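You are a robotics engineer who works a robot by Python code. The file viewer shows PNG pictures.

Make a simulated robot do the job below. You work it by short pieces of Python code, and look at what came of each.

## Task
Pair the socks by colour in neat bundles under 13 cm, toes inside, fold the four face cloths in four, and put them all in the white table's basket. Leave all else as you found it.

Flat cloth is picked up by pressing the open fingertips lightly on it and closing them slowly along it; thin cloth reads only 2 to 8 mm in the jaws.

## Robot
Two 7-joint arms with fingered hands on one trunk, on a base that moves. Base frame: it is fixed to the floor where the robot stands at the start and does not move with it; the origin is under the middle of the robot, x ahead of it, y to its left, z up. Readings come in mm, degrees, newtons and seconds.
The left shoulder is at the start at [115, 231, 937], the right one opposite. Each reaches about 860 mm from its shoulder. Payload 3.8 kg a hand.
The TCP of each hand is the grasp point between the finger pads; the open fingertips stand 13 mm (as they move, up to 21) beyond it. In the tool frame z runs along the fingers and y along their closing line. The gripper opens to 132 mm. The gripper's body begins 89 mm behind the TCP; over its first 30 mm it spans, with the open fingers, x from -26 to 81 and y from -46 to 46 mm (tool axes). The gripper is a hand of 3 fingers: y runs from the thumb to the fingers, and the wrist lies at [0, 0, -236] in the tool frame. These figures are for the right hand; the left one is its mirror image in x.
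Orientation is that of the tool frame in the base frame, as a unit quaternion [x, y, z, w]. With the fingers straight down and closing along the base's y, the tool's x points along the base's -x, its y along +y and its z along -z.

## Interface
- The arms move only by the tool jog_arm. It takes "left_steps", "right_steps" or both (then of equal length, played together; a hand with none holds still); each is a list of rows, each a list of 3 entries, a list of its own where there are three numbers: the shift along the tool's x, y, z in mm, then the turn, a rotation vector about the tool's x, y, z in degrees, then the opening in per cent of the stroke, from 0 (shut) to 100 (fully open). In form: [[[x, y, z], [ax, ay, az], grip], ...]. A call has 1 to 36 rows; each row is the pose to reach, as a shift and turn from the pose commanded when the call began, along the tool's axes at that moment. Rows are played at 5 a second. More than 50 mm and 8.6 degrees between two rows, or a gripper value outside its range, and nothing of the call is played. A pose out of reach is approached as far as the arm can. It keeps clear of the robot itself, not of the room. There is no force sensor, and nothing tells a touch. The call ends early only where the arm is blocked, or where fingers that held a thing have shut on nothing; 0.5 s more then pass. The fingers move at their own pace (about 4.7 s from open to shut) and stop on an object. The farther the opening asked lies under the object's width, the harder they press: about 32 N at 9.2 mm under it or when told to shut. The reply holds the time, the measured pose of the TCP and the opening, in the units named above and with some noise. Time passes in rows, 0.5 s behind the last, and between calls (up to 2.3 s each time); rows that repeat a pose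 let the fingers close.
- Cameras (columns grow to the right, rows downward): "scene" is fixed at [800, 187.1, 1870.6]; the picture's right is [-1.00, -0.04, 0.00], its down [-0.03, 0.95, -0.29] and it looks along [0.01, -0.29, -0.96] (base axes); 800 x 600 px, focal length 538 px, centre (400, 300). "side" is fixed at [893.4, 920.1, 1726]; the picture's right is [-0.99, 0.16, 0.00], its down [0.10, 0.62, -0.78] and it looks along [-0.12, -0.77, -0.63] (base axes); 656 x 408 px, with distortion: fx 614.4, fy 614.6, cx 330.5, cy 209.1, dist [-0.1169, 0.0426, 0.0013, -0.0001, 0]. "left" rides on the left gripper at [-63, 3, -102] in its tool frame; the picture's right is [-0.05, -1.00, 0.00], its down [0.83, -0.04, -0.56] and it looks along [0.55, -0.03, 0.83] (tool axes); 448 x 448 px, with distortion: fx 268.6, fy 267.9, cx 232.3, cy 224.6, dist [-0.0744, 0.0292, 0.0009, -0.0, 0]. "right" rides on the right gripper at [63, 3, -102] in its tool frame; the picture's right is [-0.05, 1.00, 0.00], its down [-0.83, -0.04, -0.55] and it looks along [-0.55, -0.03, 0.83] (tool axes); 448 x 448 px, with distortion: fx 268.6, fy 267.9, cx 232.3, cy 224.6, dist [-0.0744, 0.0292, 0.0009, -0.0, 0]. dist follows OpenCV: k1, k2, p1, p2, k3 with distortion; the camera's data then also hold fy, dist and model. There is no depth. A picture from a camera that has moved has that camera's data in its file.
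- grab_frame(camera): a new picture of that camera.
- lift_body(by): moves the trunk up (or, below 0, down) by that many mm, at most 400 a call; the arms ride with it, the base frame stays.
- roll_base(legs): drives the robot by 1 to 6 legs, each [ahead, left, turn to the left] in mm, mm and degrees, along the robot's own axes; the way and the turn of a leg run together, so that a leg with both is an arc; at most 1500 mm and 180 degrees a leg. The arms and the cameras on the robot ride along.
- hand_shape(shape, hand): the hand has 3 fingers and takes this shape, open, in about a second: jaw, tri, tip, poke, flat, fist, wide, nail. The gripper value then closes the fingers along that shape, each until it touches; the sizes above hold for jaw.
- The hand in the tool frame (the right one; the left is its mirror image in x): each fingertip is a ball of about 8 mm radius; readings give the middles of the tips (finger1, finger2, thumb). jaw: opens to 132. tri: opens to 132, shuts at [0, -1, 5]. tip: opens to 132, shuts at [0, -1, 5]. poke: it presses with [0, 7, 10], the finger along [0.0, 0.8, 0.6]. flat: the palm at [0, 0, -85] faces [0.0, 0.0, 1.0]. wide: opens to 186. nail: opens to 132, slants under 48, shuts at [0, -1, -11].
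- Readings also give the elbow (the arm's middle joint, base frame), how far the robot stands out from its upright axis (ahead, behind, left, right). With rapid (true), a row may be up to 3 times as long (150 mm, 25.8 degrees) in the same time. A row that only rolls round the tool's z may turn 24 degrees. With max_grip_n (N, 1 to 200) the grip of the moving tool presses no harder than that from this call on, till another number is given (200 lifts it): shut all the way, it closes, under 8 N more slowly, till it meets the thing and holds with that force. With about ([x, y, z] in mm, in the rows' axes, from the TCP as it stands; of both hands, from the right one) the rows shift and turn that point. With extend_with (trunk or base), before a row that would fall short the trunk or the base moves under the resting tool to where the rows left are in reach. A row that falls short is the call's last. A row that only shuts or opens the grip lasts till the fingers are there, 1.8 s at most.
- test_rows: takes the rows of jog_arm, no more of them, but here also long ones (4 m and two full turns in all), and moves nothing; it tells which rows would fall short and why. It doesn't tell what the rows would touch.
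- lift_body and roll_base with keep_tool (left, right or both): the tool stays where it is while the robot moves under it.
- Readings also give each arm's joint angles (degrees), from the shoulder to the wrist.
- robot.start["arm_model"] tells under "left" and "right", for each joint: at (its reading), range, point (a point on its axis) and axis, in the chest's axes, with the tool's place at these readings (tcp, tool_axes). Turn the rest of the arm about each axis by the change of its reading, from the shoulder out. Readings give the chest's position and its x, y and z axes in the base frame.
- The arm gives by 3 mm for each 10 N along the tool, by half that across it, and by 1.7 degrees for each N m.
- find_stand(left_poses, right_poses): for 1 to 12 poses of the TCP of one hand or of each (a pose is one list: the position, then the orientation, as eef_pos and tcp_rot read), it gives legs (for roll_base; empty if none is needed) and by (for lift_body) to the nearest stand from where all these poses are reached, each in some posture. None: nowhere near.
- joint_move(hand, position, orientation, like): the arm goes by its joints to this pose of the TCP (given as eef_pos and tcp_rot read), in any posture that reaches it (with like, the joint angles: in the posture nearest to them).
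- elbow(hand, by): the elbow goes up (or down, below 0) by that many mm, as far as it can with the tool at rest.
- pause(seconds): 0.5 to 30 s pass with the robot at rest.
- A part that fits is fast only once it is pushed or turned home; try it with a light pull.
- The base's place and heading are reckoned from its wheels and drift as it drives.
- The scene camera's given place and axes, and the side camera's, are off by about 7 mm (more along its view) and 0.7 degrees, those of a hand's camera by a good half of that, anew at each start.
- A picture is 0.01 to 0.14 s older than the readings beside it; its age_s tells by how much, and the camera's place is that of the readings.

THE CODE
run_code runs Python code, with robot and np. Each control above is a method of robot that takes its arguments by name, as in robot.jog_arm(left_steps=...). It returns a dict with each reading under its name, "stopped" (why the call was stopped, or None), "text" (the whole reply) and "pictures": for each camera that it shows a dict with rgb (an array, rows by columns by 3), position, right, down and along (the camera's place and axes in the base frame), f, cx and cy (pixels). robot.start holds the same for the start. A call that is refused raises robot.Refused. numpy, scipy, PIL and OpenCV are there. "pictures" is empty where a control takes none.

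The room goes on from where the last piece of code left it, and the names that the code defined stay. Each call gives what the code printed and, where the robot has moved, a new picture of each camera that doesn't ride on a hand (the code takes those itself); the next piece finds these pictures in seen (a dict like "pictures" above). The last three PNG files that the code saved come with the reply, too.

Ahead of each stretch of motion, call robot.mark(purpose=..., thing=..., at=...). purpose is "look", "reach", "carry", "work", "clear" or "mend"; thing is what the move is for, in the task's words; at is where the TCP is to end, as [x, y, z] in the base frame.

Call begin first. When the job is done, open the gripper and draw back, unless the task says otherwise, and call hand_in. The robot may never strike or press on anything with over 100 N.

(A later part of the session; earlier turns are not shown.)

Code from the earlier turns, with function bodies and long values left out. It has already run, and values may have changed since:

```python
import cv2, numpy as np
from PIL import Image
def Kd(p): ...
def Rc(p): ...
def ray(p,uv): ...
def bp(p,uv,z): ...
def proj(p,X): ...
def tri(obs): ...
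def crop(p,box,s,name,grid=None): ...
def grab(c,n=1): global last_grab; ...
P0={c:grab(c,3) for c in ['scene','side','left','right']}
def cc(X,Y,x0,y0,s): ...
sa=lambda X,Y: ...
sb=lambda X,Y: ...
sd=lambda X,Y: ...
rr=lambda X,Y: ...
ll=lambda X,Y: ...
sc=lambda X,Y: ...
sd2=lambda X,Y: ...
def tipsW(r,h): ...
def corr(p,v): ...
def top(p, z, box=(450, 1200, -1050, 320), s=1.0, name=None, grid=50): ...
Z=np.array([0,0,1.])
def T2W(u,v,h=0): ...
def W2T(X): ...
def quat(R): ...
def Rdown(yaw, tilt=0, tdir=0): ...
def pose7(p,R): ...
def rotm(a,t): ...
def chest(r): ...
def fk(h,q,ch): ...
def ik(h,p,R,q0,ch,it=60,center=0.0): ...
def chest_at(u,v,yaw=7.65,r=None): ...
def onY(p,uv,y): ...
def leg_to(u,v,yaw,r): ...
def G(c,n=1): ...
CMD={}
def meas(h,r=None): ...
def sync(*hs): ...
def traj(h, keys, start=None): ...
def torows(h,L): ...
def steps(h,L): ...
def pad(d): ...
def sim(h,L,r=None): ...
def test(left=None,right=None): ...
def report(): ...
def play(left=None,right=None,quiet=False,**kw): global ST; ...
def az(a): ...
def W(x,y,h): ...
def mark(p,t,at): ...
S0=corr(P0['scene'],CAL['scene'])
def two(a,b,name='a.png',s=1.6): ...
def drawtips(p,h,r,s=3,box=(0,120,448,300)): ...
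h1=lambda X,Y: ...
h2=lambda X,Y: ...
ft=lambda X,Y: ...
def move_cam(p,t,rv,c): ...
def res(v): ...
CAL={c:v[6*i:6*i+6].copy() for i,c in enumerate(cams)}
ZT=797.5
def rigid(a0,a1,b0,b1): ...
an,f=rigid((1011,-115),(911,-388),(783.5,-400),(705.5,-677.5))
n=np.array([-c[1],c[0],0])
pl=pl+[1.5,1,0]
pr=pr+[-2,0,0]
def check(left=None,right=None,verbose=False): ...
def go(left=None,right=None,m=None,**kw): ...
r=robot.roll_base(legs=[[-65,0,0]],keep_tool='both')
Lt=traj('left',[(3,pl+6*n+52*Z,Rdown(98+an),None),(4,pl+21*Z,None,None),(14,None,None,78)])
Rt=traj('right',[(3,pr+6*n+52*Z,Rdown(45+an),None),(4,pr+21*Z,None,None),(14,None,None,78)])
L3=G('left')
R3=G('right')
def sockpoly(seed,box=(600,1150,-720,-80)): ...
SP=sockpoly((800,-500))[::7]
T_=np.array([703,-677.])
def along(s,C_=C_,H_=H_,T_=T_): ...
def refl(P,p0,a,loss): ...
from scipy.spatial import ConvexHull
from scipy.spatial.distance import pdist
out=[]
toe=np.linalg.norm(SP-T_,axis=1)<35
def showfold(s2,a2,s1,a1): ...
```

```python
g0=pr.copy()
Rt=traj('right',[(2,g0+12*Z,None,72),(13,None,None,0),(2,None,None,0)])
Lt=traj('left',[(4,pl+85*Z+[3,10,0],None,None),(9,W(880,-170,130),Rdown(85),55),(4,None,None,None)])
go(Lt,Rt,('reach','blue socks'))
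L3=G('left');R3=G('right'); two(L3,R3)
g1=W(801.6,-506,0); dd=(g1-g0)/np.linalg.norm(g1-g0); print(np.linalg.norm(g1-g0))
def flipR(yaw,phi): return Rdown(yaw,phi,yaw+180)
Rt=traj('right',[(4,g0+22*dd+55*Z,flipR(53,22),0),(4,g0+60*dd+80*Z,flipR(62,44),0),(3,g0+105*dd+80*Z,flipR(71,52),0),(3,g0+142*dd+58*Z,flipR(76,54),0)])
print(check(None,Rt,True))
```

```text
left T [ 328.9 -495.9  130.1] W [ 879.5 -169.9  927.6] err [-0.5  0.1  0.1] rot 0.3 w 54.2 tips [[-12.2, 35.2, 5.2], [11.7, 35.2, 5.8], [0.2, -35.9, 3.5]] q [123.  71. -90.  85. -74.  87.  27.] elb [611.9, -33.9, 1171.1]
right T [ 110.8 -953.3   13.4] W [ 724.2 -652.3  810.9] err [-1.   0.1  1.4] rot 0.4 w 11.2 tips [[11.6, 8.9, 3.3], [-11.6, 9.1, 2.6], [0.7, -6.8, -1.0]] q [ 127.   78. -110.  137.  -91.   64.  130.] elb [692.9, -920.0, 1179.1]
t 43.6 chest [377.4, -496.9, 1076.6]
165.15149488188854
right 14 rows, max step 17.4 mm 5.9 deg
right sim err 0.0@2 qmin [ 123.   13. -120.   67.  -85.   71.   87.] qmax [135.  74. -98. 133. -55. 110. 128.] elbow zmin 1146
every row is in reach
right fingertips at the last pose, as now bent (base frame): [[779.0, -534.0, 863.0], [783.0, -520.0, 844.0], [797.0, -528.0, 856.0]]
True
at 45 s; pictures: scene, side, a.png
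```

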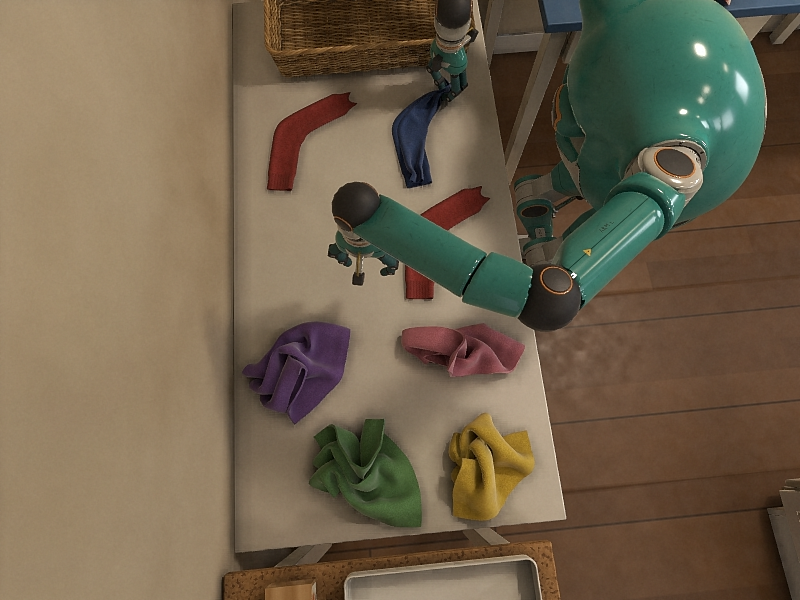

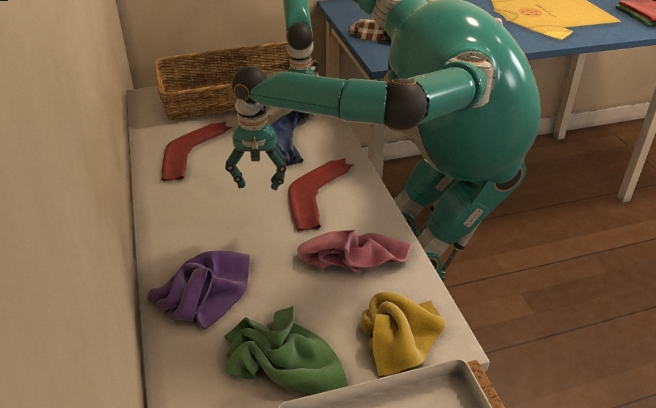

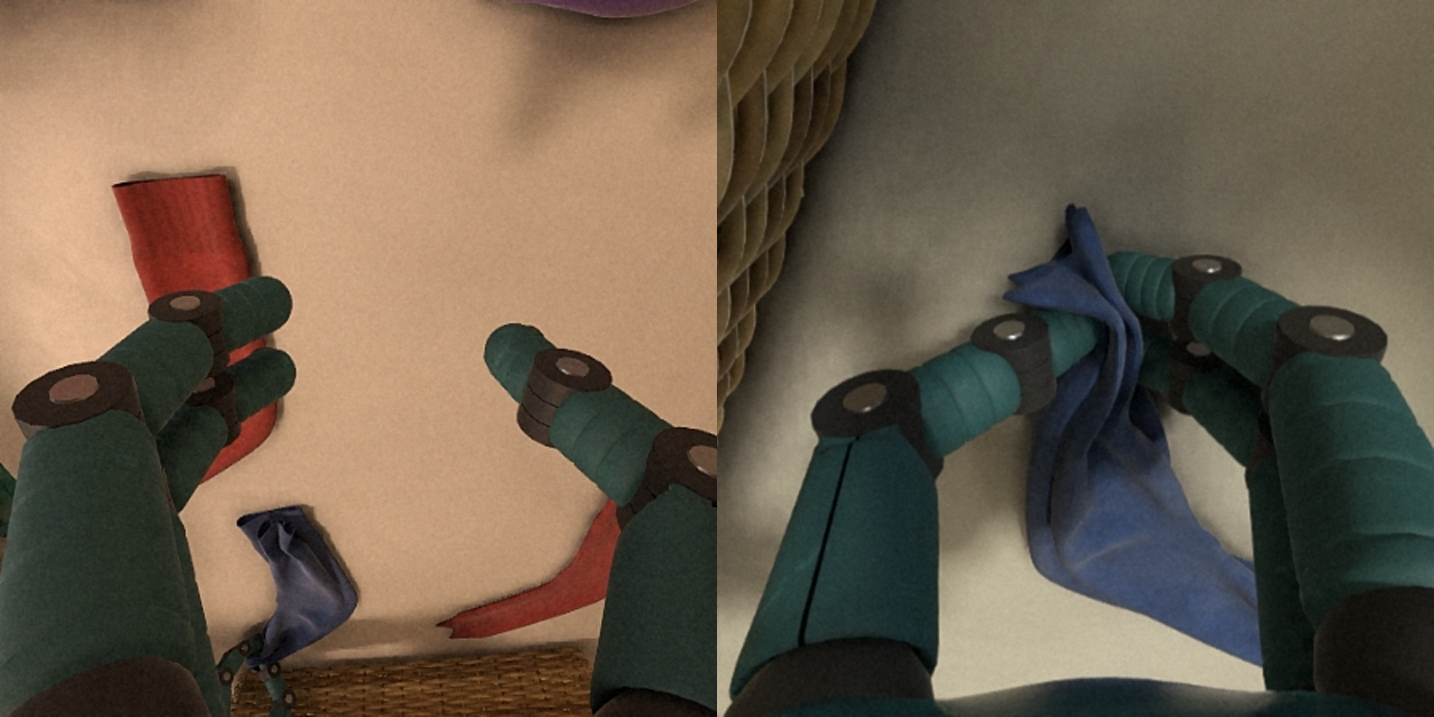

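```python
go(None,Rt,('work','blue socks'))
L3=G('left');R3=G('right'); two(L3,R3)
```

```text
left T [ 329.  -496.2  130.4] W [ 879.6 -170.2  927.9] err [-0.4 -0.2  0.4] rot 0.3 w 54.2 tips [[-12.2, 35.2, 5.2], [11.7, 35.2, 5.8], [0.2, -35.9, 3.5]] q [123.  71. -90.  85. -74.  87.  28.] elb [611.9, -33.9, 1171.1]
right T [ 192.5 -837.7   58. ] W [ 789.8 -526.8  855.5] err [-1.1 -0.3  0. ] rot 0.3 w 10.6 tips [[11.7, 7.4, 2.5], [-11.6, 9.1, 2.6], [0.7, -6.8, -1.0]] q [ 133.   14. -120.   68.  -56.  110.   87.] elb [738.0, -580.0, 1145.9]
t 48.3 chest [378.0, -496.8, 1075.8]
at 49 s; pictures: scene, side, a.png
```

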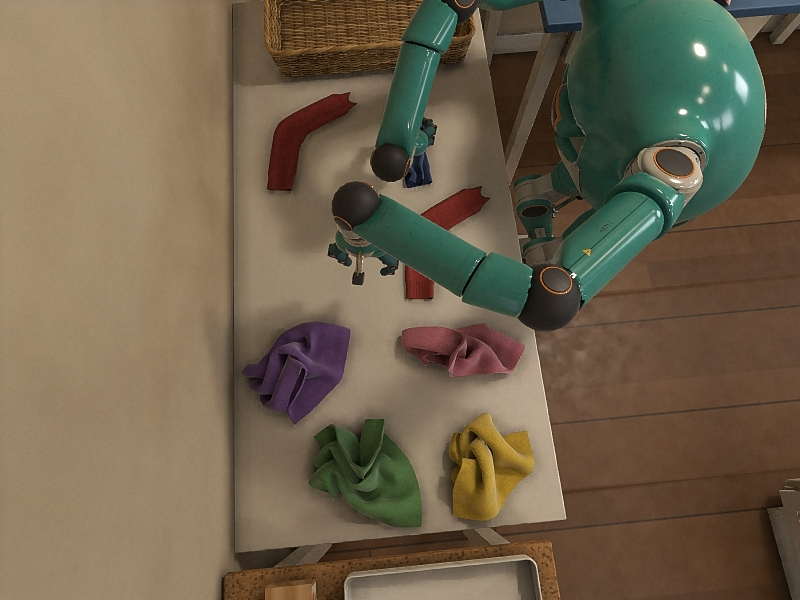

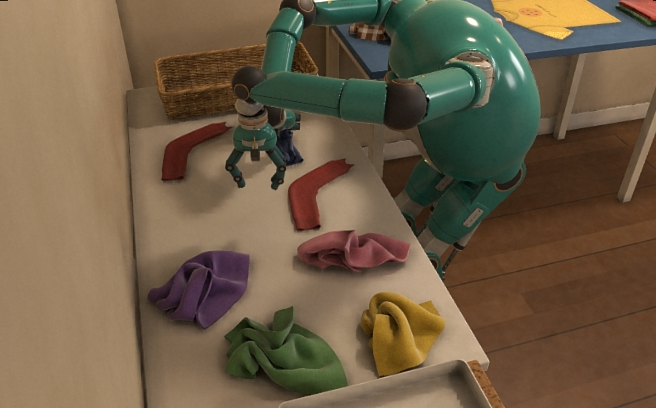

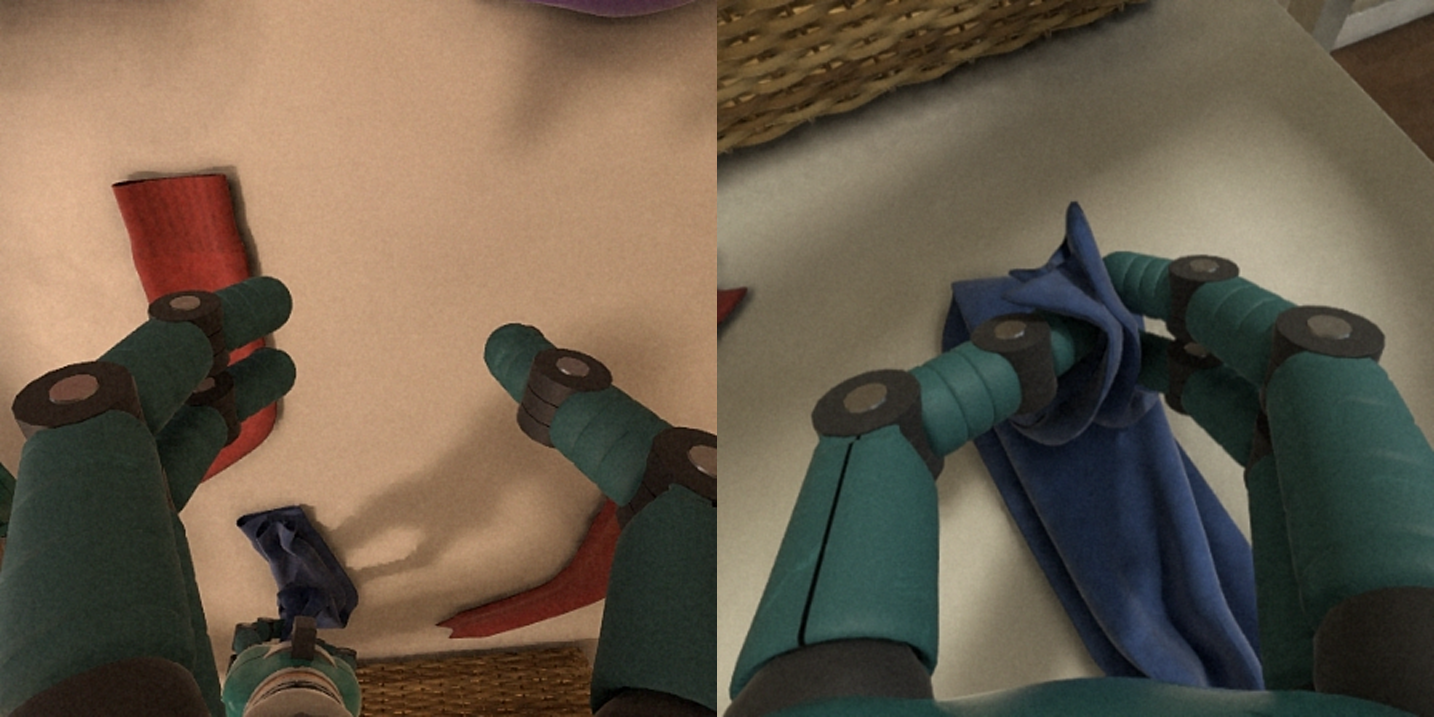

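```python
print(bp(R3,h2(953,283),ZT+12),bp(R3,h2(1020,277),ZT+12),bp(R3,h2(943,335),ZT+4))
print(tri([(R3,h2(953,283)),(L3,h1(347,627))]))
box=(680,900,-680,-370)
a,_=top(R3,ZT+10,box,3,None); b,_=top(L3,ZT+10,box,3,None); Image.fromarray(a).save('a.png'); Image.fromarray(b).save('b.png')
```

```text
[ 838.2 -583.9  809.5] [ 810.4 -577.9  809.5] [ 848.4 -565.8  801.5]
(array([ 835.5, -575.2,  822.8]), [0.5, 0.5])
at 49 s; pictures: a.png, b.png
```

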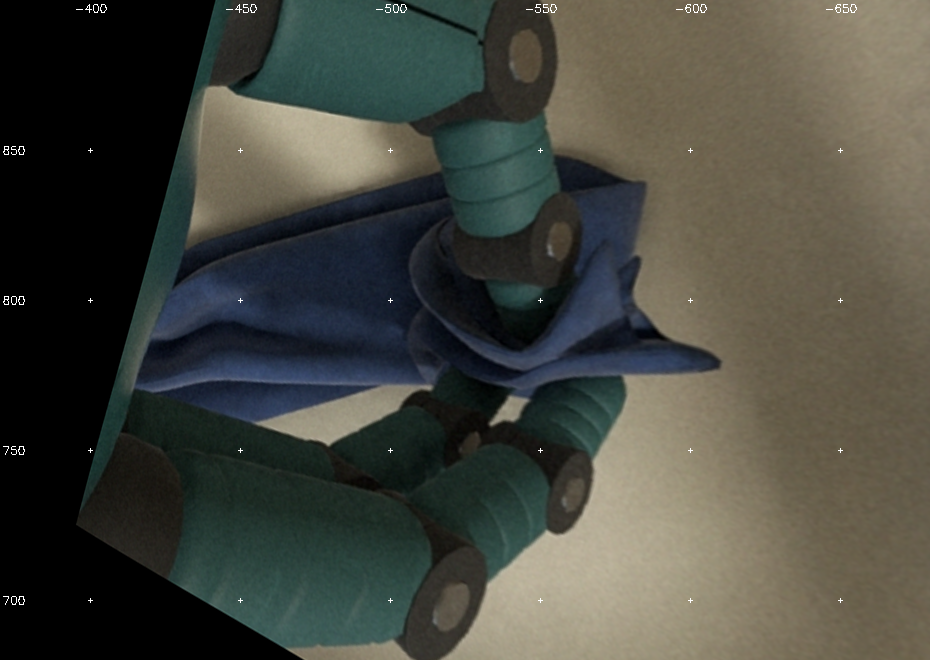

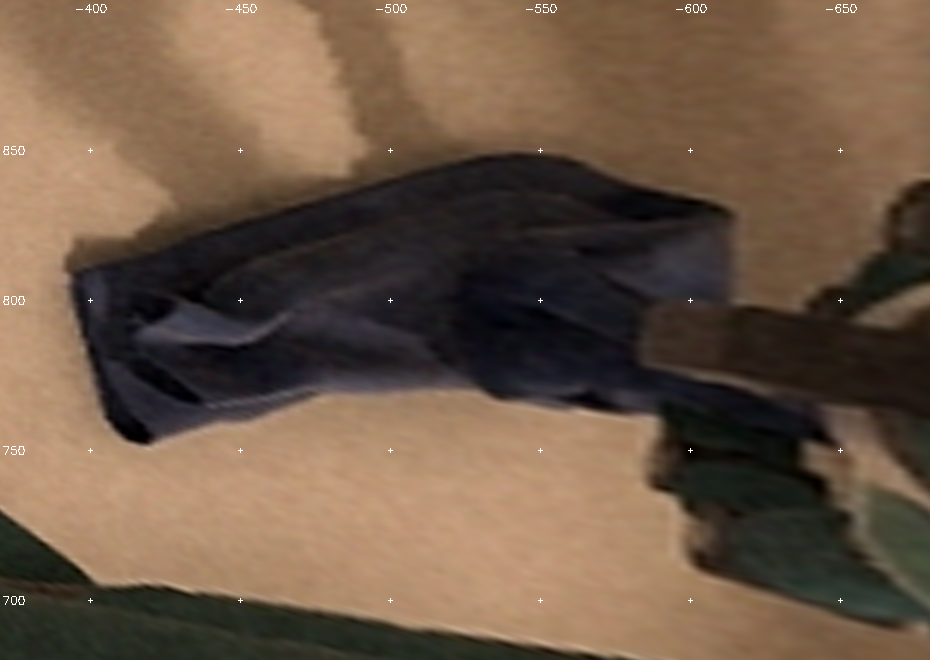

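```python
p,R=CMD['right']
Rt=traj('right',[(2,p+np.array([8,7,-3]),flipR(78,56),0),(9,None,None,50)])
go(None,Rt,('work','blue socks'))
L3=G('left');R3=G('right'); two(L3,R3)
```

```text
left T [ 328.9 -496.1  130.3] W [ 879.5 -170.1  927.8] err [-0.5 -0.1  0.3] rot 0.3 w 54.2 tips [[-12.2, 35.2, 5.2], [11.7, 35.2, 5.8], [0.2, -35.9, 3.5]] q [123.  71. -90.  85. -74.  87.  28.] elb [612.2, -33.9, 1169.9]
right T [ 201.6 -831.8   55.1] W [ 798.  -519.8  852.6] err [-0.9 -0.3  0.1] rot 0.3 w 46.8 tips [[12.0, 31.6, 5.9], [-12.4, 32.0, 6.1], [-0.3, -32.7, 5.1]] q [ 132.   10. -120.   62.  -58.  112.   84.] elb [733.0, -566.0, 1132.8]
t 52.2 chest [378.0, -496.8, 1075.8]
at 52 s; pictures: scene, side, a.png
```

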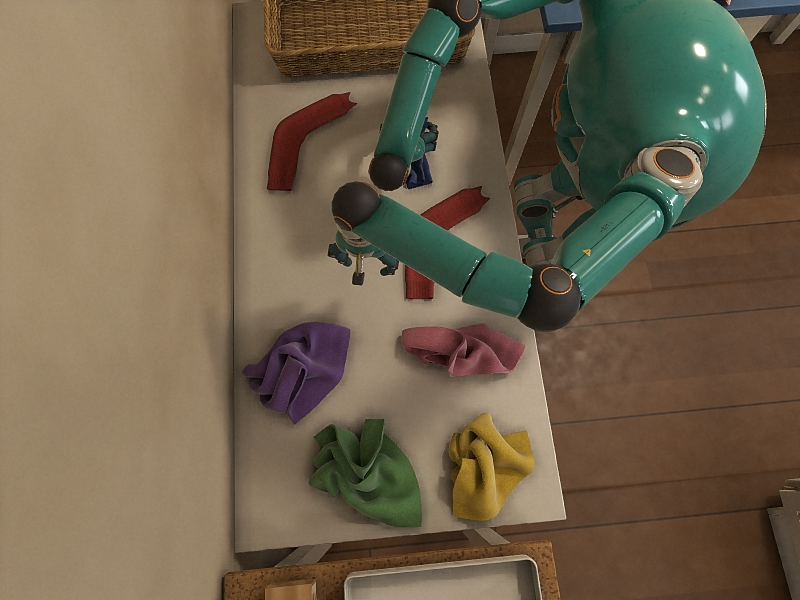

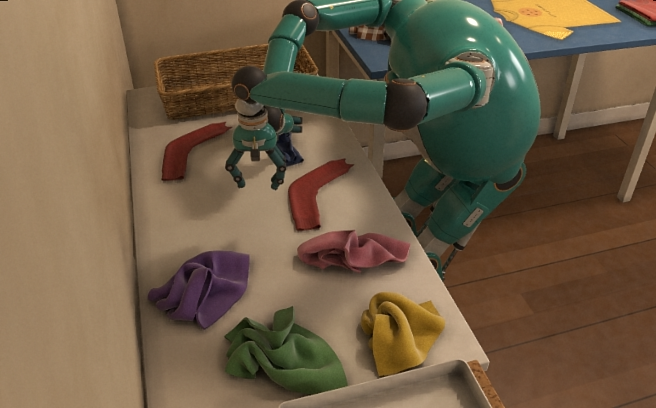

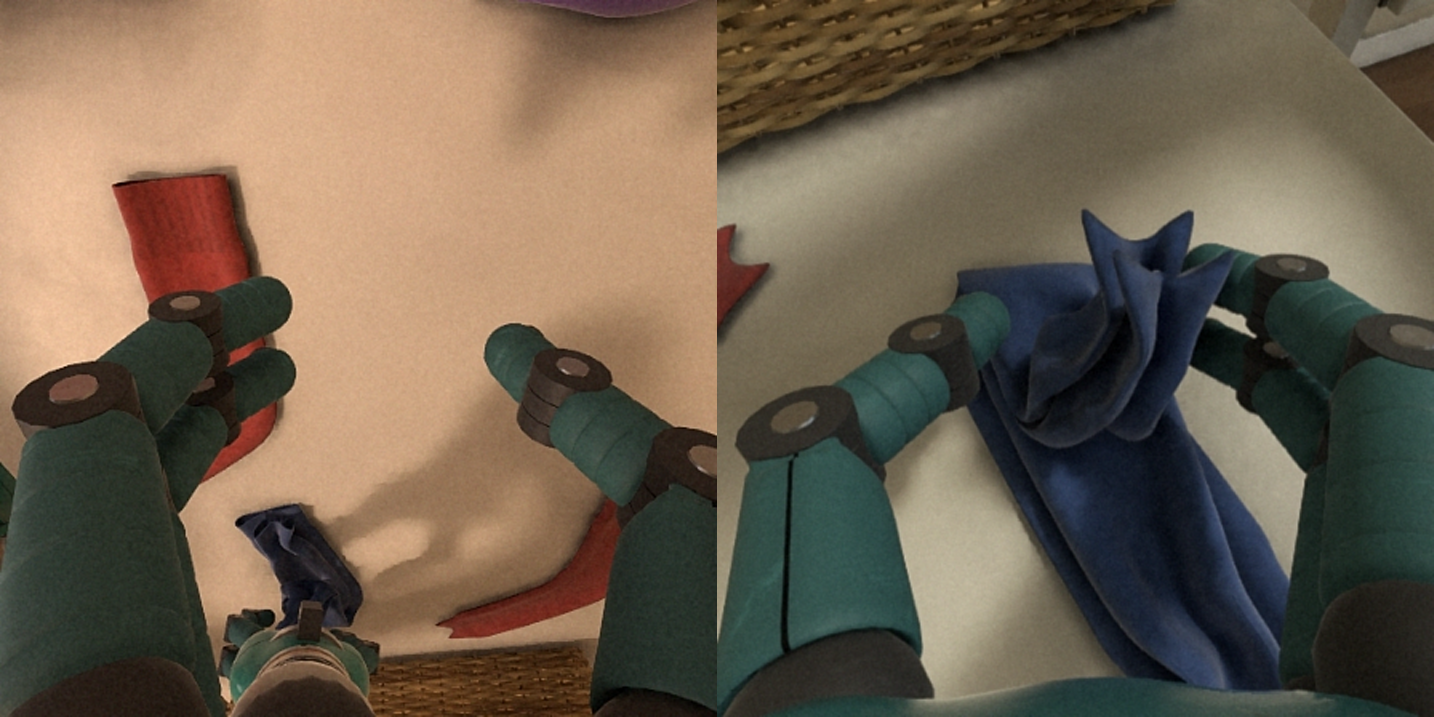

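```python
p,R=CMD['right']; f_=az(84)
q0=W(797,-556,58)
Rt=traj('right',[(3,q0,flipR(82,54),52),(9,None,None,6),(4,W(799,-515,52),flipR(86,50),None),(4,W(796,-478,40),flipR(90,42),None),(2,W(794,-462,35),flipR(92,38),None),(4,W(800,-470,105),flipR(92,25),None)])
go(None,Rt,('work','blue socks'))
L3=G('left');R3=G('right'); two(L3,R3)
```

```text
left T [ 328.9 -496.1  130.3] W [ 879.5 -170.1  927.8] err [-0.5 -0.1  0.3] rot 0.3 w 54.2 tips [[-12.2, 35.2, 5.2], [11.7, 35.2, 5.8], [0.2, -35.9, 3.5]] q [123.  71. -90.  85. -74.  87.  28.] elb [612.2, -33.9, 1169.9]
right T [ 209.6 -782.3  105.5] W [ 799.4 -469.6  903. ] err [-0.6  0.4  0.5] rot 0.2 w 5.0 tips [[11.6, 10.9, 5.0], [-12.0, 10.2, 5.1], [-0.2, -11.8, 4.3]] q [ 142.   28. -106.   86.  -64.   92.   82.] elb [738.0, -643.8, 1220.9]
t 59.4 chest [378.0, -497.0, 1075.7]
at 59 s; pictures: scene, side, a.png
```

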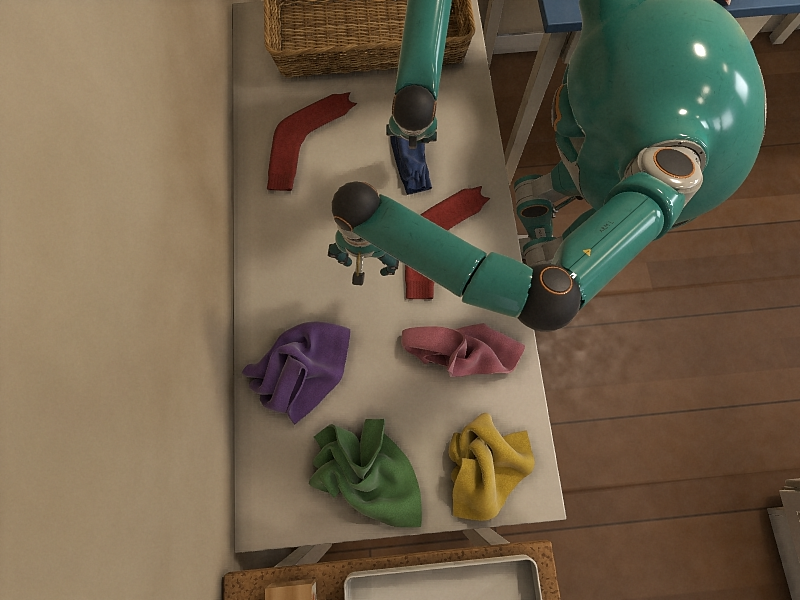

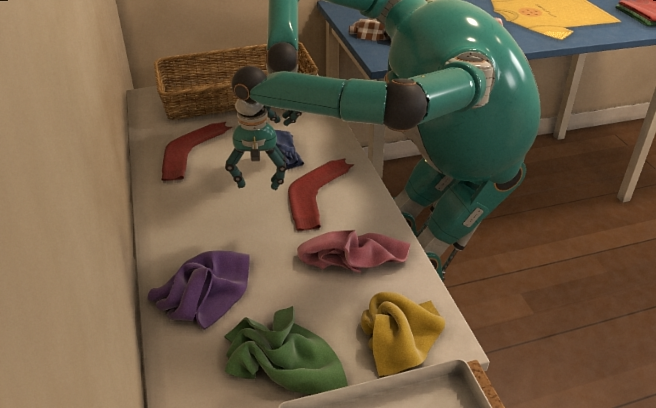

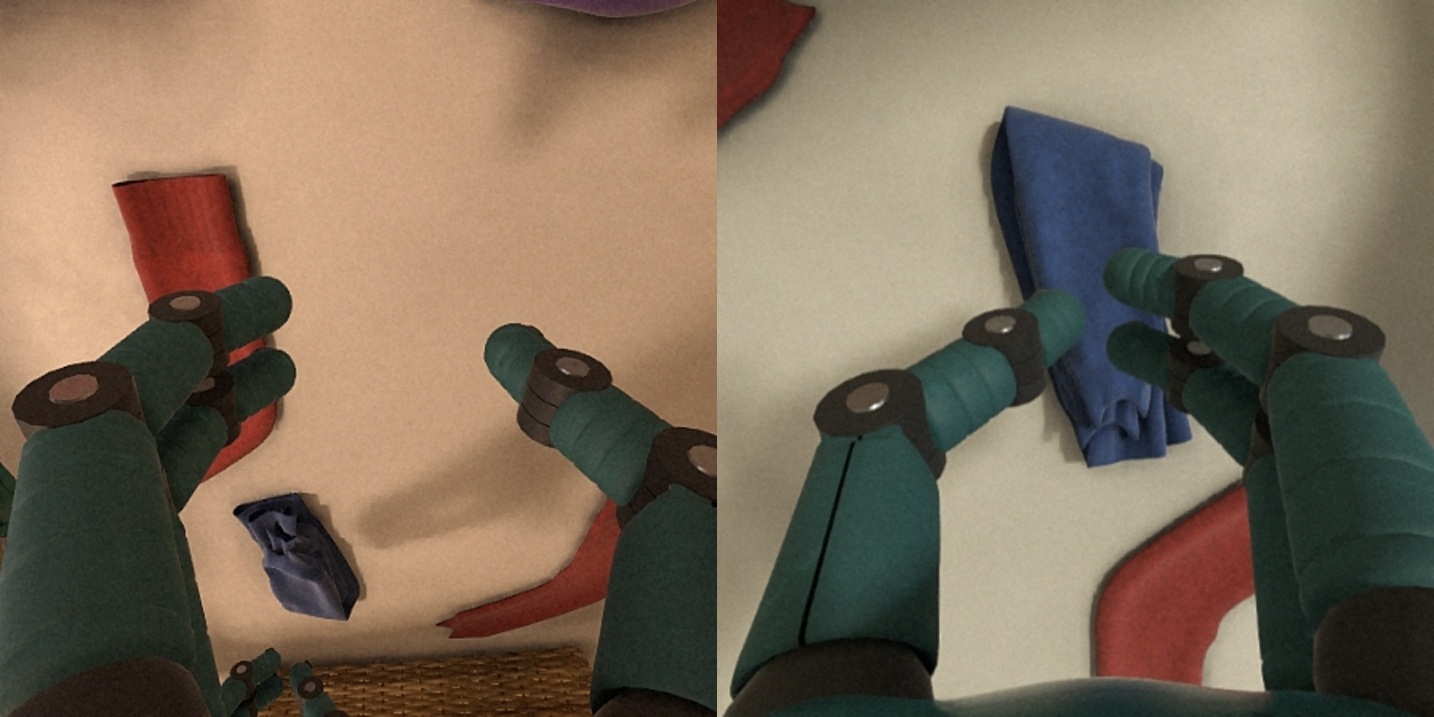

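```python
S=G('scene',3);D=G('side',3)
box=(700,900,-610,-350)
a,_=top(R3,ZT+12,box,2.6,None); b,_=top(S,ZT+12,box,2.6,None); Image.fromarray(np.hstack([a,b])).save('a.png')
a=crop(L3,(130,290,250,400),5,'b.png',20); b=crop(R3,(160,190,320,300),5,'b.png',20); Image.fromarray(np.hstack([a,b])).save('b.png')
```

```text
at 59 s; pictures: a.png, b.png
```

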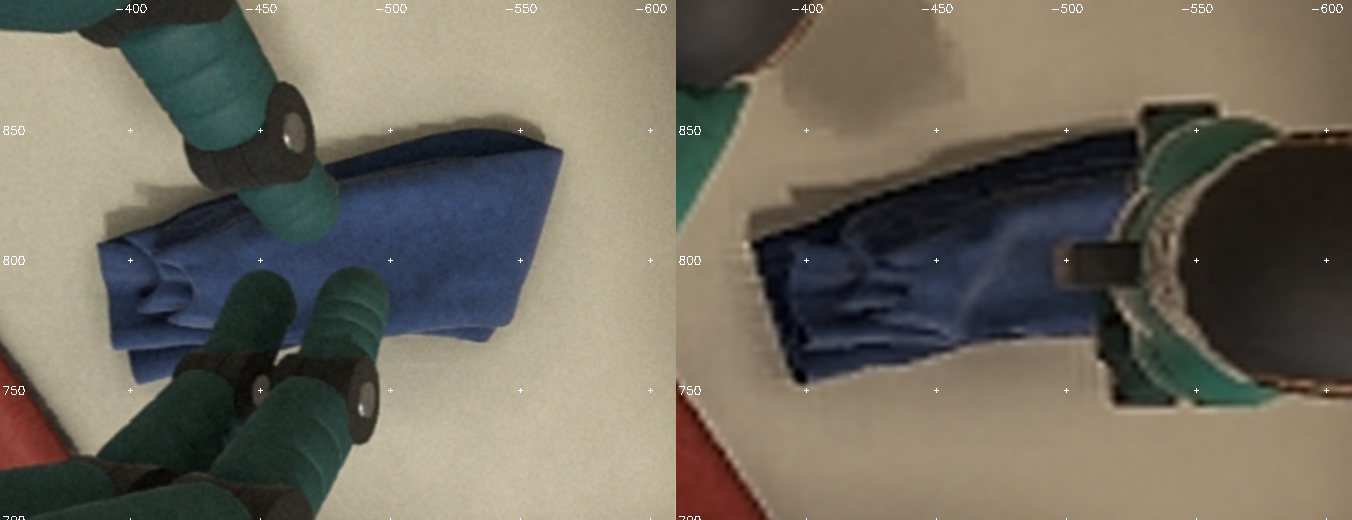

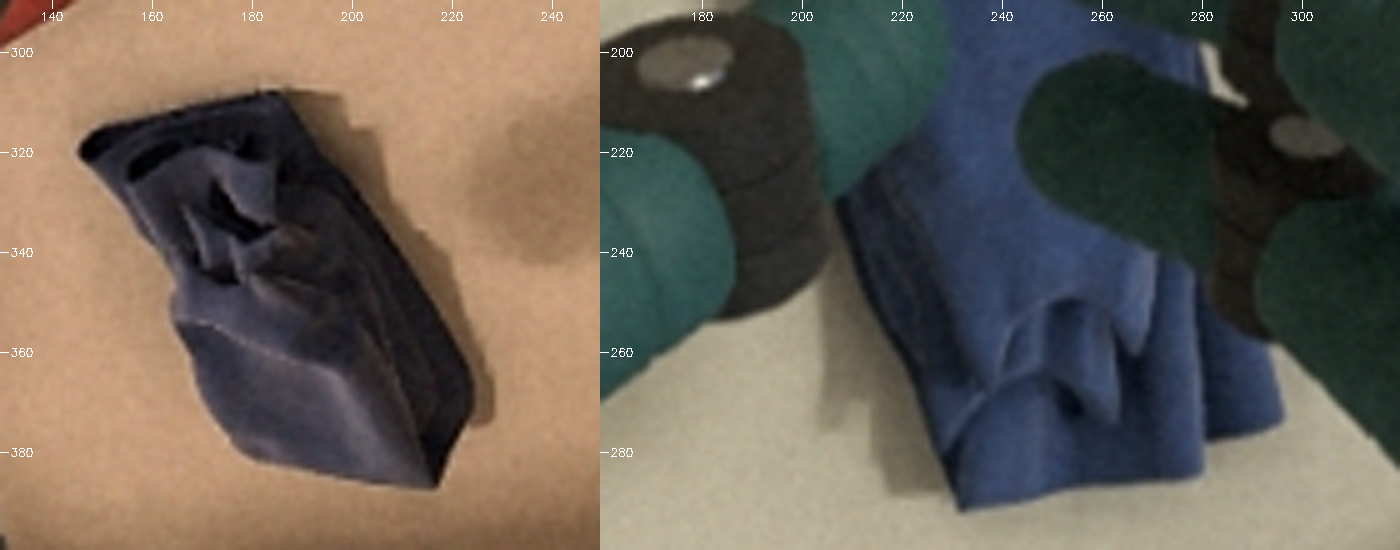

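```python
def toolcam(h):
    p=dict(corr(P0[h],CAL[h])); pp,R=meas(h,robot.start)
    p['position']=R.T@(p['position']-pp); p['right'],p['down'],p['along']=Rc(p)@R; return p
TC={h:toolcam(h) for h in ('left','right')}
def onX(p,uv,x):
    r=ray(p,uv)[0];o=p['position'];return o+r*(x-o[0])/r[0]
for w,pts in {5:[(1208,265,21),(1331,324,22),(1003,324,9),(868,399,10)],47:[(1291,264,21),(1411,333,22),(928,334,9),(794,414,10)],77:[(1346,267,21),(881,334,9),(757,430,10)]}.items():
    print(w,[onX(TC['right'],h2(a,b),x) for a,b,x in pts])
print('knuckle widths',np.linalg.norm(onX(TC['right'],h2(1173,270),21)-onX(TC['right'],h2(1242,268),21)),np.linalg.norm(onX(TC['right'],h2(1277,330),22)-onX(TC['right'],h2(1386,335),22)))
lb=lambda X,Y:cc(X,Y,130,290,5); rb=lambda X,Y:cc(X-600,Y,160,190,5)
print('horn',tri([(L3,lb(186,205)),(R3,rb(1140,352))]),tri([(L3,lb(213,182)),(R3,rb(1113,423))]))
print('nose',tri([(L3,lb(436,488)),(R3,h2(1007,106))]),tri([(L3,lb(245,455)),(R3,h2(1149,150))]))
```

```text
5 [array([ 21. ,  25.7, -12.7]), array([ 22. ,  39.3, -42.9]), array([  9. , -22.7, -13.9]), array([ 10. , -43.7, -42.3])]
47 [array([ 21. ,  44. , -14.1]), array([ 22. ,  50.6, -46.8]), array([  9. , -40.3, -16.8]), array([ 10. , -56.6, -45.9])]
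77 [array([ 21. ,  55.2, -17. ]), array([  9. , -52.6, -15.6]), array([ 10. , -61.3, -50. ])]
knuckle widths 15.206321341099496 16.85478935853072
horn (array([ 778.1, -416.7,  813.6]), [1.5, 1.5]) (array([ 784.9, -405.6,  814.4]), [4.0, 4.0])
nose (array([ 838.2, -561. ,  822.8]), [0.8, 0.8]) (array([ 776.9, -541.8,  820.2]), [0.6, 0.6])
at 59 s; pictures: none, as the robot has not moved
```

```python
Cc=W(781,-389,0); ax=az(-80.5)
gt=W(792.5,-437,0)
Rt=traj('right',[(11,gt+42*Z,Rdown(98),64),(3,gt+20*Z,None,64),(12,None,None,0),(2,None,None,0)])
go(None,Rt,('mend','blue socks'))
L3=G('left');R3=G('right'); two(L3,R3)
```

```text
left T [ 328.9 -496.1  130.3] W [ 879.5 -170.1  927.8] err [-0.5 -0.1  0.3] rot 0.2 w 54.2 tips [[-12.2, 35.2, 5.2], [11.7, 35.2, 5.8], [0.2, -35.9, 3.5]] q [123.  71. -90.  85. -74.  87.  28.] elb [612.2, -33.9, 1169.9]
right T [ 206.2 -749.    20. ] W [ 791.6 -437.1  817.5] err [-0.9 -0.1  0. ] rot 0.3 w 11.8 tips [[11.7, 8.8, 3.1], [-11.7, 9.9, 2.3], [-0.5, -7.6, 0.2]] q [ 132.   38. -104.  100.  -75.   64.   82.] elb [764.0, -708.0, 1177.1]
t 66.7 chest [378.1, -496.8, 1075.5]
at 67 s; pictures: scene, side, a.png
```

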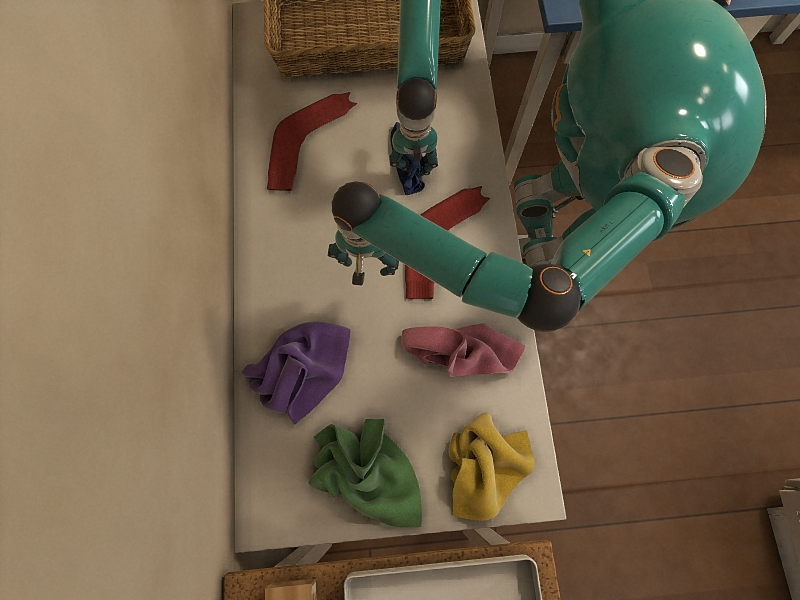

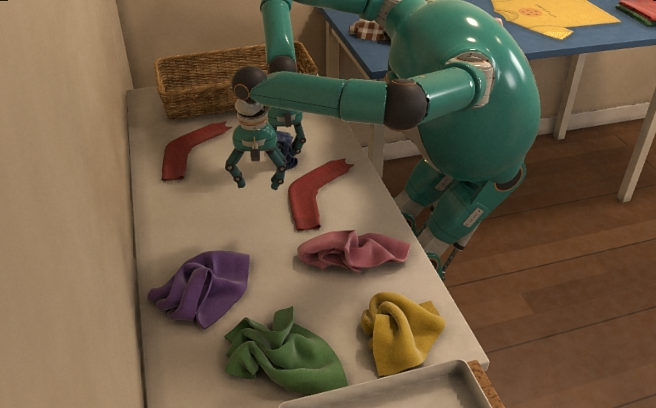

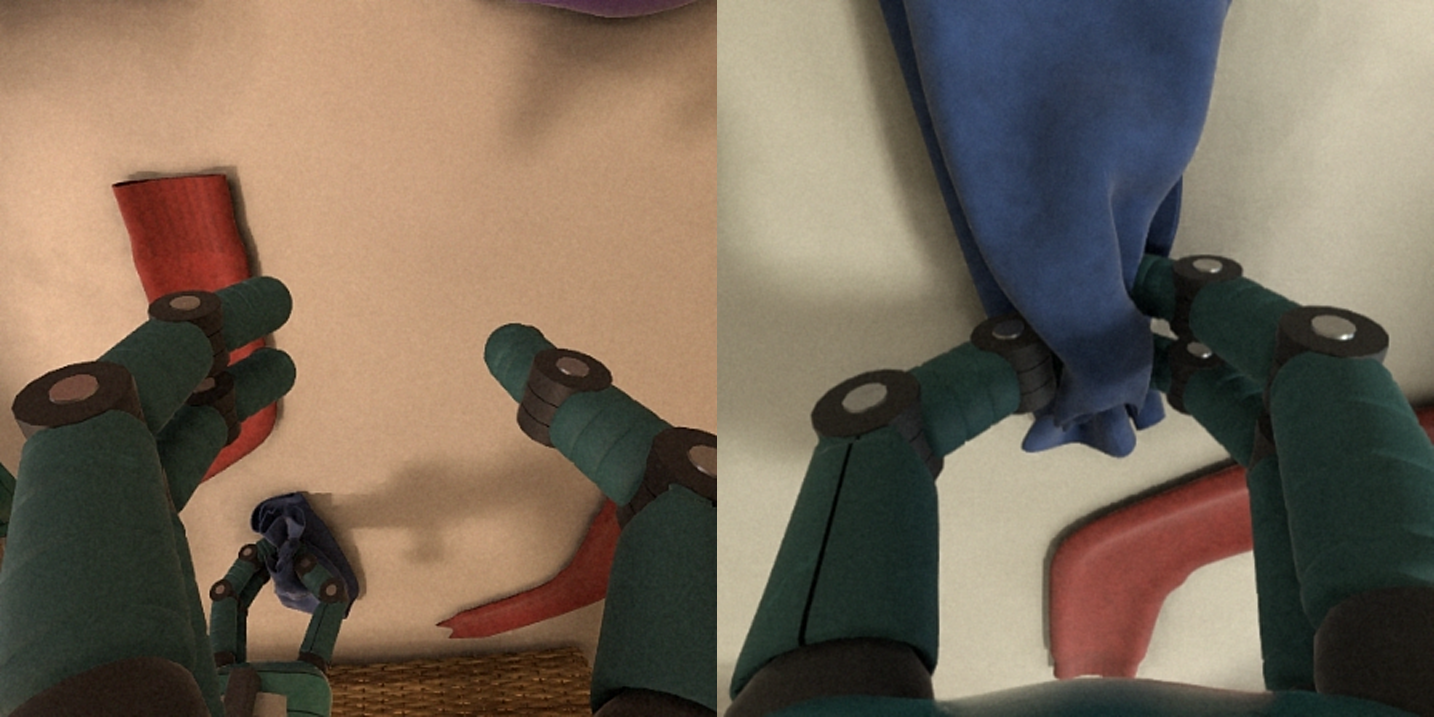

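```python
L3=G('left',4);R3=G('right',4);S=G('scene',4);D=G('side',4)
def br(p,k=1.8): return np.clip((p['rgb']/255.)**(1/k)*255,0,255).astype(np.uint8)
a=crop(br(L3),(130,290,250,410),6,'b.png',20); b=crop(br(R3),(160,180,300,300),6,'b.png',20); Image.fromarray(np.hstack([a,b])).save('a.png')
a=crop(br(S),(380,130,450,200),9,'b.png',20); b=crop(br(D),(255,110,325,180),9,'b.png',20); Image.fromarray(np.hstack([a,b])).save('b.png')
```

```text
at 67 s; pictures: a.png, b.png
```

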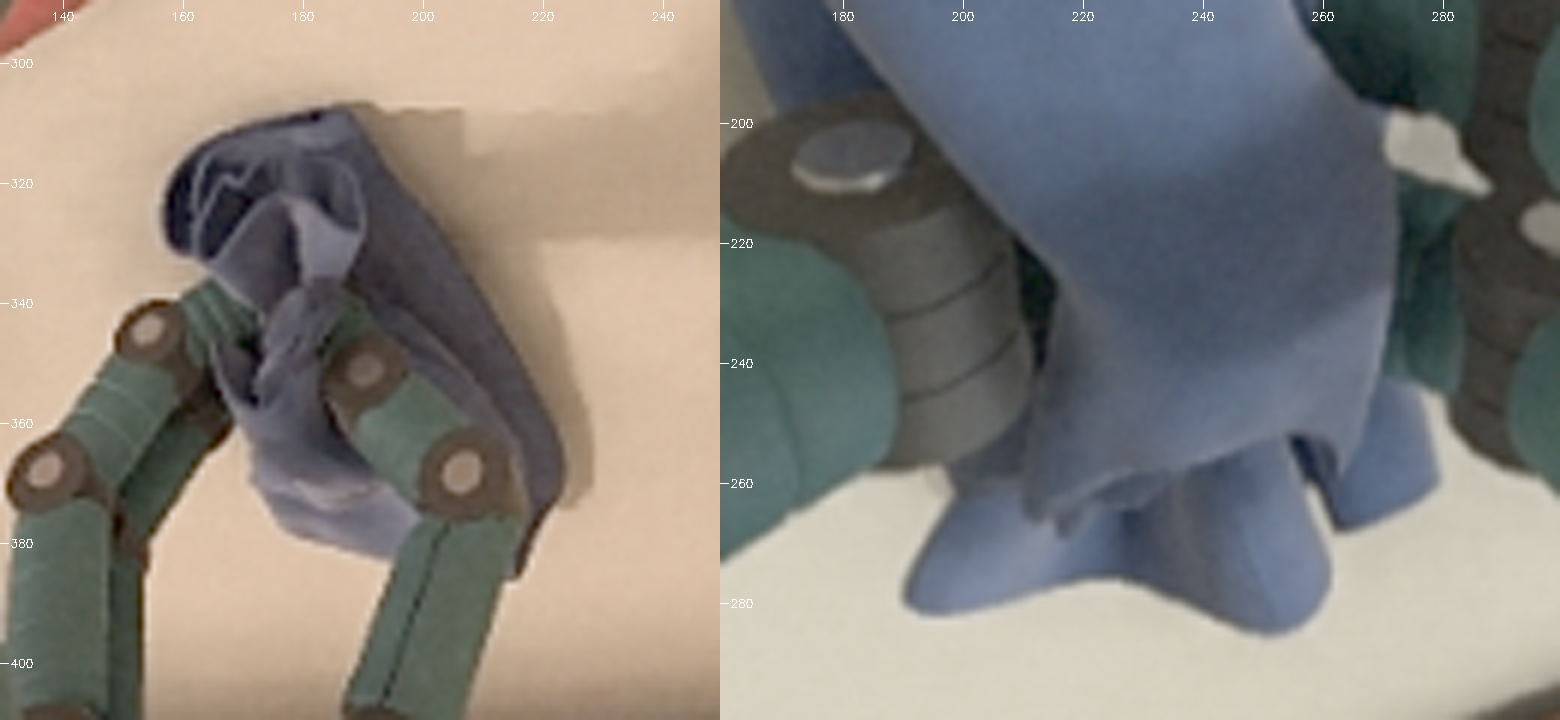

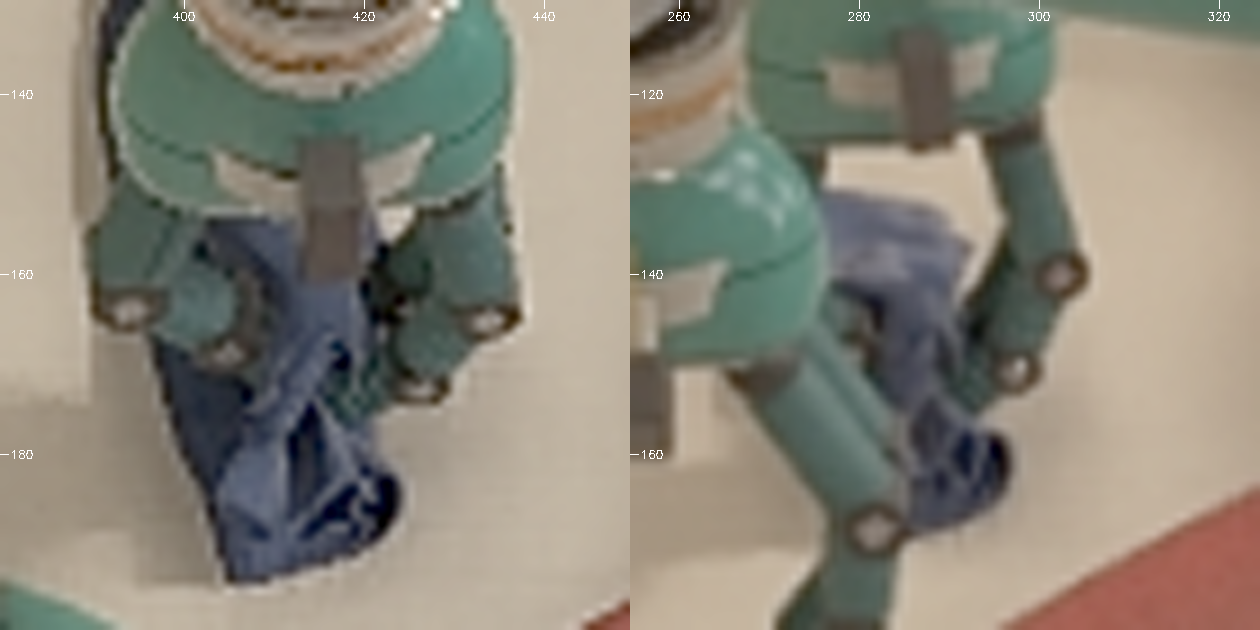

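```python
Rt=traj('right',[(6,None,None,36),(4,gt+39*Z+2*ax,None,56)])
go(None,Rt,('mend','blue socks'))
L3=G('left',3);R3=G('right',3);S=G('scene',3);D=G('side',3)
a=crop(br(L3),(130,290,250,410),6,'b.png',20); b=crop(br(R3),(130,120,340,330),720/210,'b.png',20); Image.fromarray(np.hstack([a,b])).save('a.png')
a=crop(br(S),(380,130,450,200),9,'b.png',20); b=crop(br(D),(255,110,325,180),9,'b.png',20); Image.fromarray(np.hstack([a,b])).save('b.png')
```

```text
left T [ 328.9 -496.1  130.3] W [ 879.5 -170.1  927.8] err [-0.5 -0.1  0.3] rot 0.4 w 54.2 tips [[-12.2, 35.2, 5.2], [11.7, 35.2, 5.8], [0.2, -35.9, 3.5]] q [123.  71. -90.  85. -74.  87.  28.] elb [612.2, -33.9, 1169.9]
right T [ 207.  -750.3   38.6] W [ 792.5 -438.3  836.1] err [-0.3  0.7 -0.4] rot 0.3 w 54.4 tips [[12.3, 34.5, 5.5], [-12.1, 34.6, 6.0], [0.4, -37.1, 4.2]] q [ 133.   39. -103.  100.  -73.   66.   82.] elb [761.0, -713.1, 1187.0]
t 70.2 chest [378.0, -496.8, 1075.5]
at 70 s; pictures: scene, side, a.png, b.png
```

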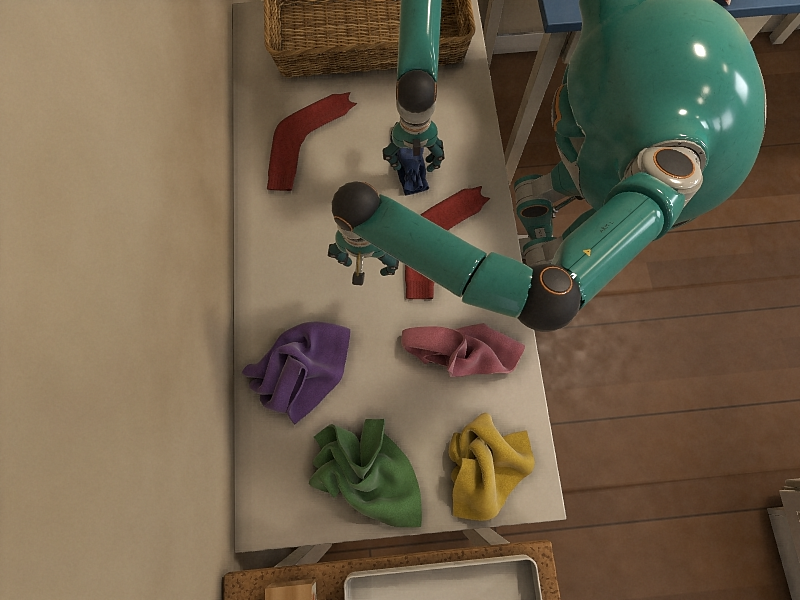

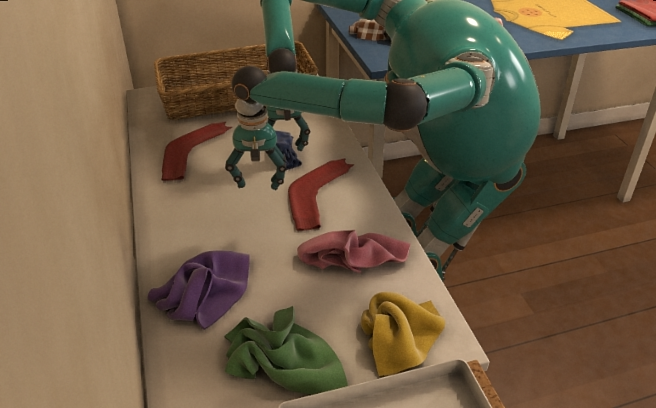

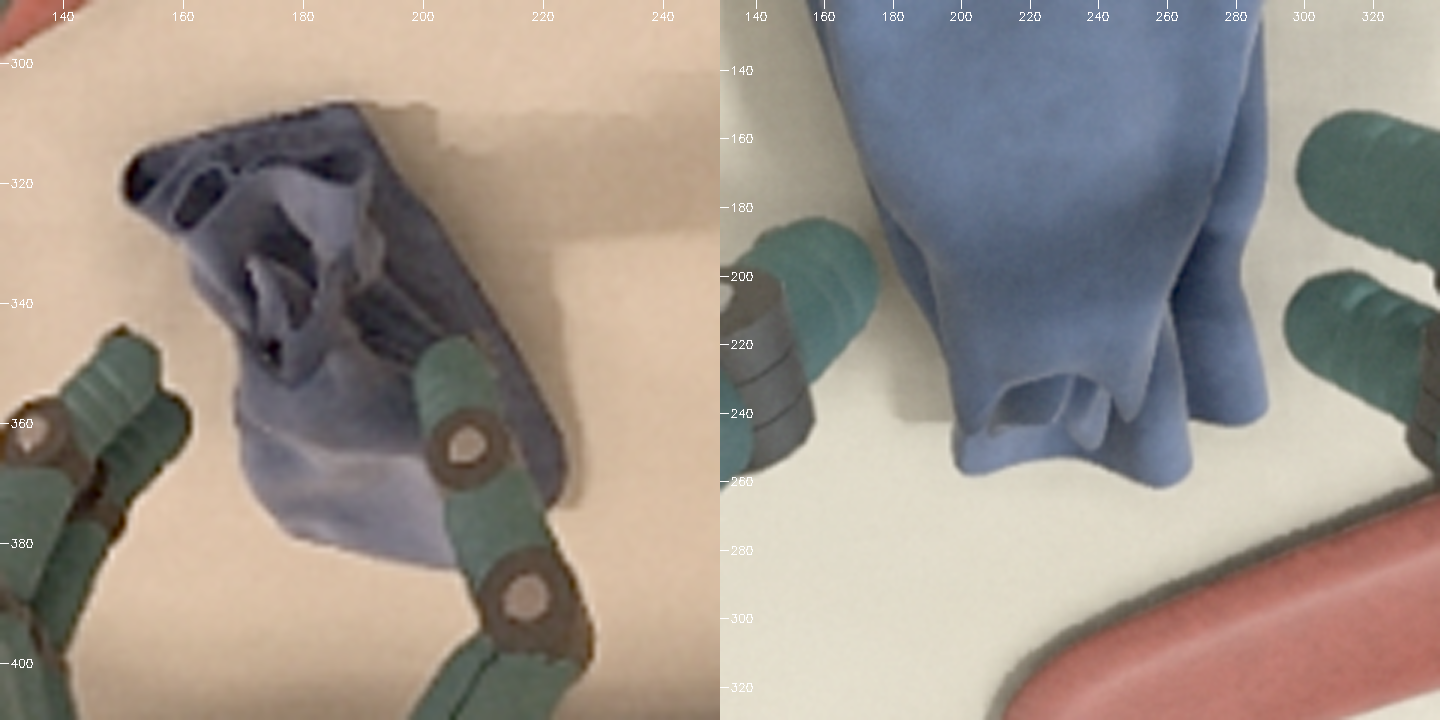

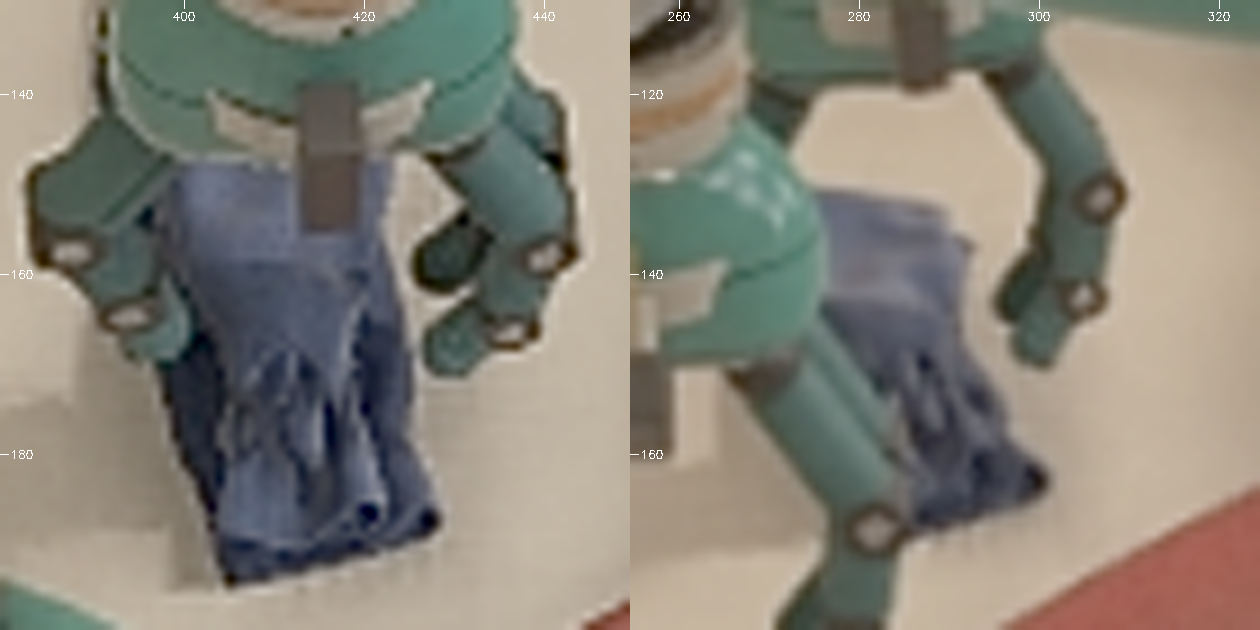

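```python
lb=lambda X,Y:cc(X,Y,130,290,6); rb=lambda X,Y:cc(X-720,Y,130,120,720/210)
for n_,a,b in [('outer horn near',(247,266),(1130,421)),('outer horn far',(323,277),(989,435)),('notch',(287,385),(1066,372)),('inner horn',(262,254),(1090,448)),('cuff top near',(212,166),(1165,486)),('cuff far',(372,172),(965,473)),('low cuff',(128,185),(1262,415))]:
    X,e=tri([(L3,lb(*a)),(R3,rb(*b))]); print(n_,X[:2],X[2]-ZT,e)
```

```text
outer horn near [ 785.9 -408.5] 26.87514487786177 [2.4, 2.4]
outer horn far [ 805.6 -406.3] 30.906641770010083 [0.0, 0.0]
notch [ 795.8 -427.7] 42.87502324481841 [0.7, 0.7]
inner horn [ 791.  -402.9] 27.64534006801955 [1.6, 1.6]
cuff top near [ 778.3 -387.5] 17.20393262938319 [4.2, 4.2]
cuff far [ 813.5 -387.7] 18.189688481530197 [3.3, 3.3]
low cuff [ 759.3 -400.1] 11.92587638904672 [1.3, 1.3]
at 70 s; pictures: none, as the robot has not moved
```

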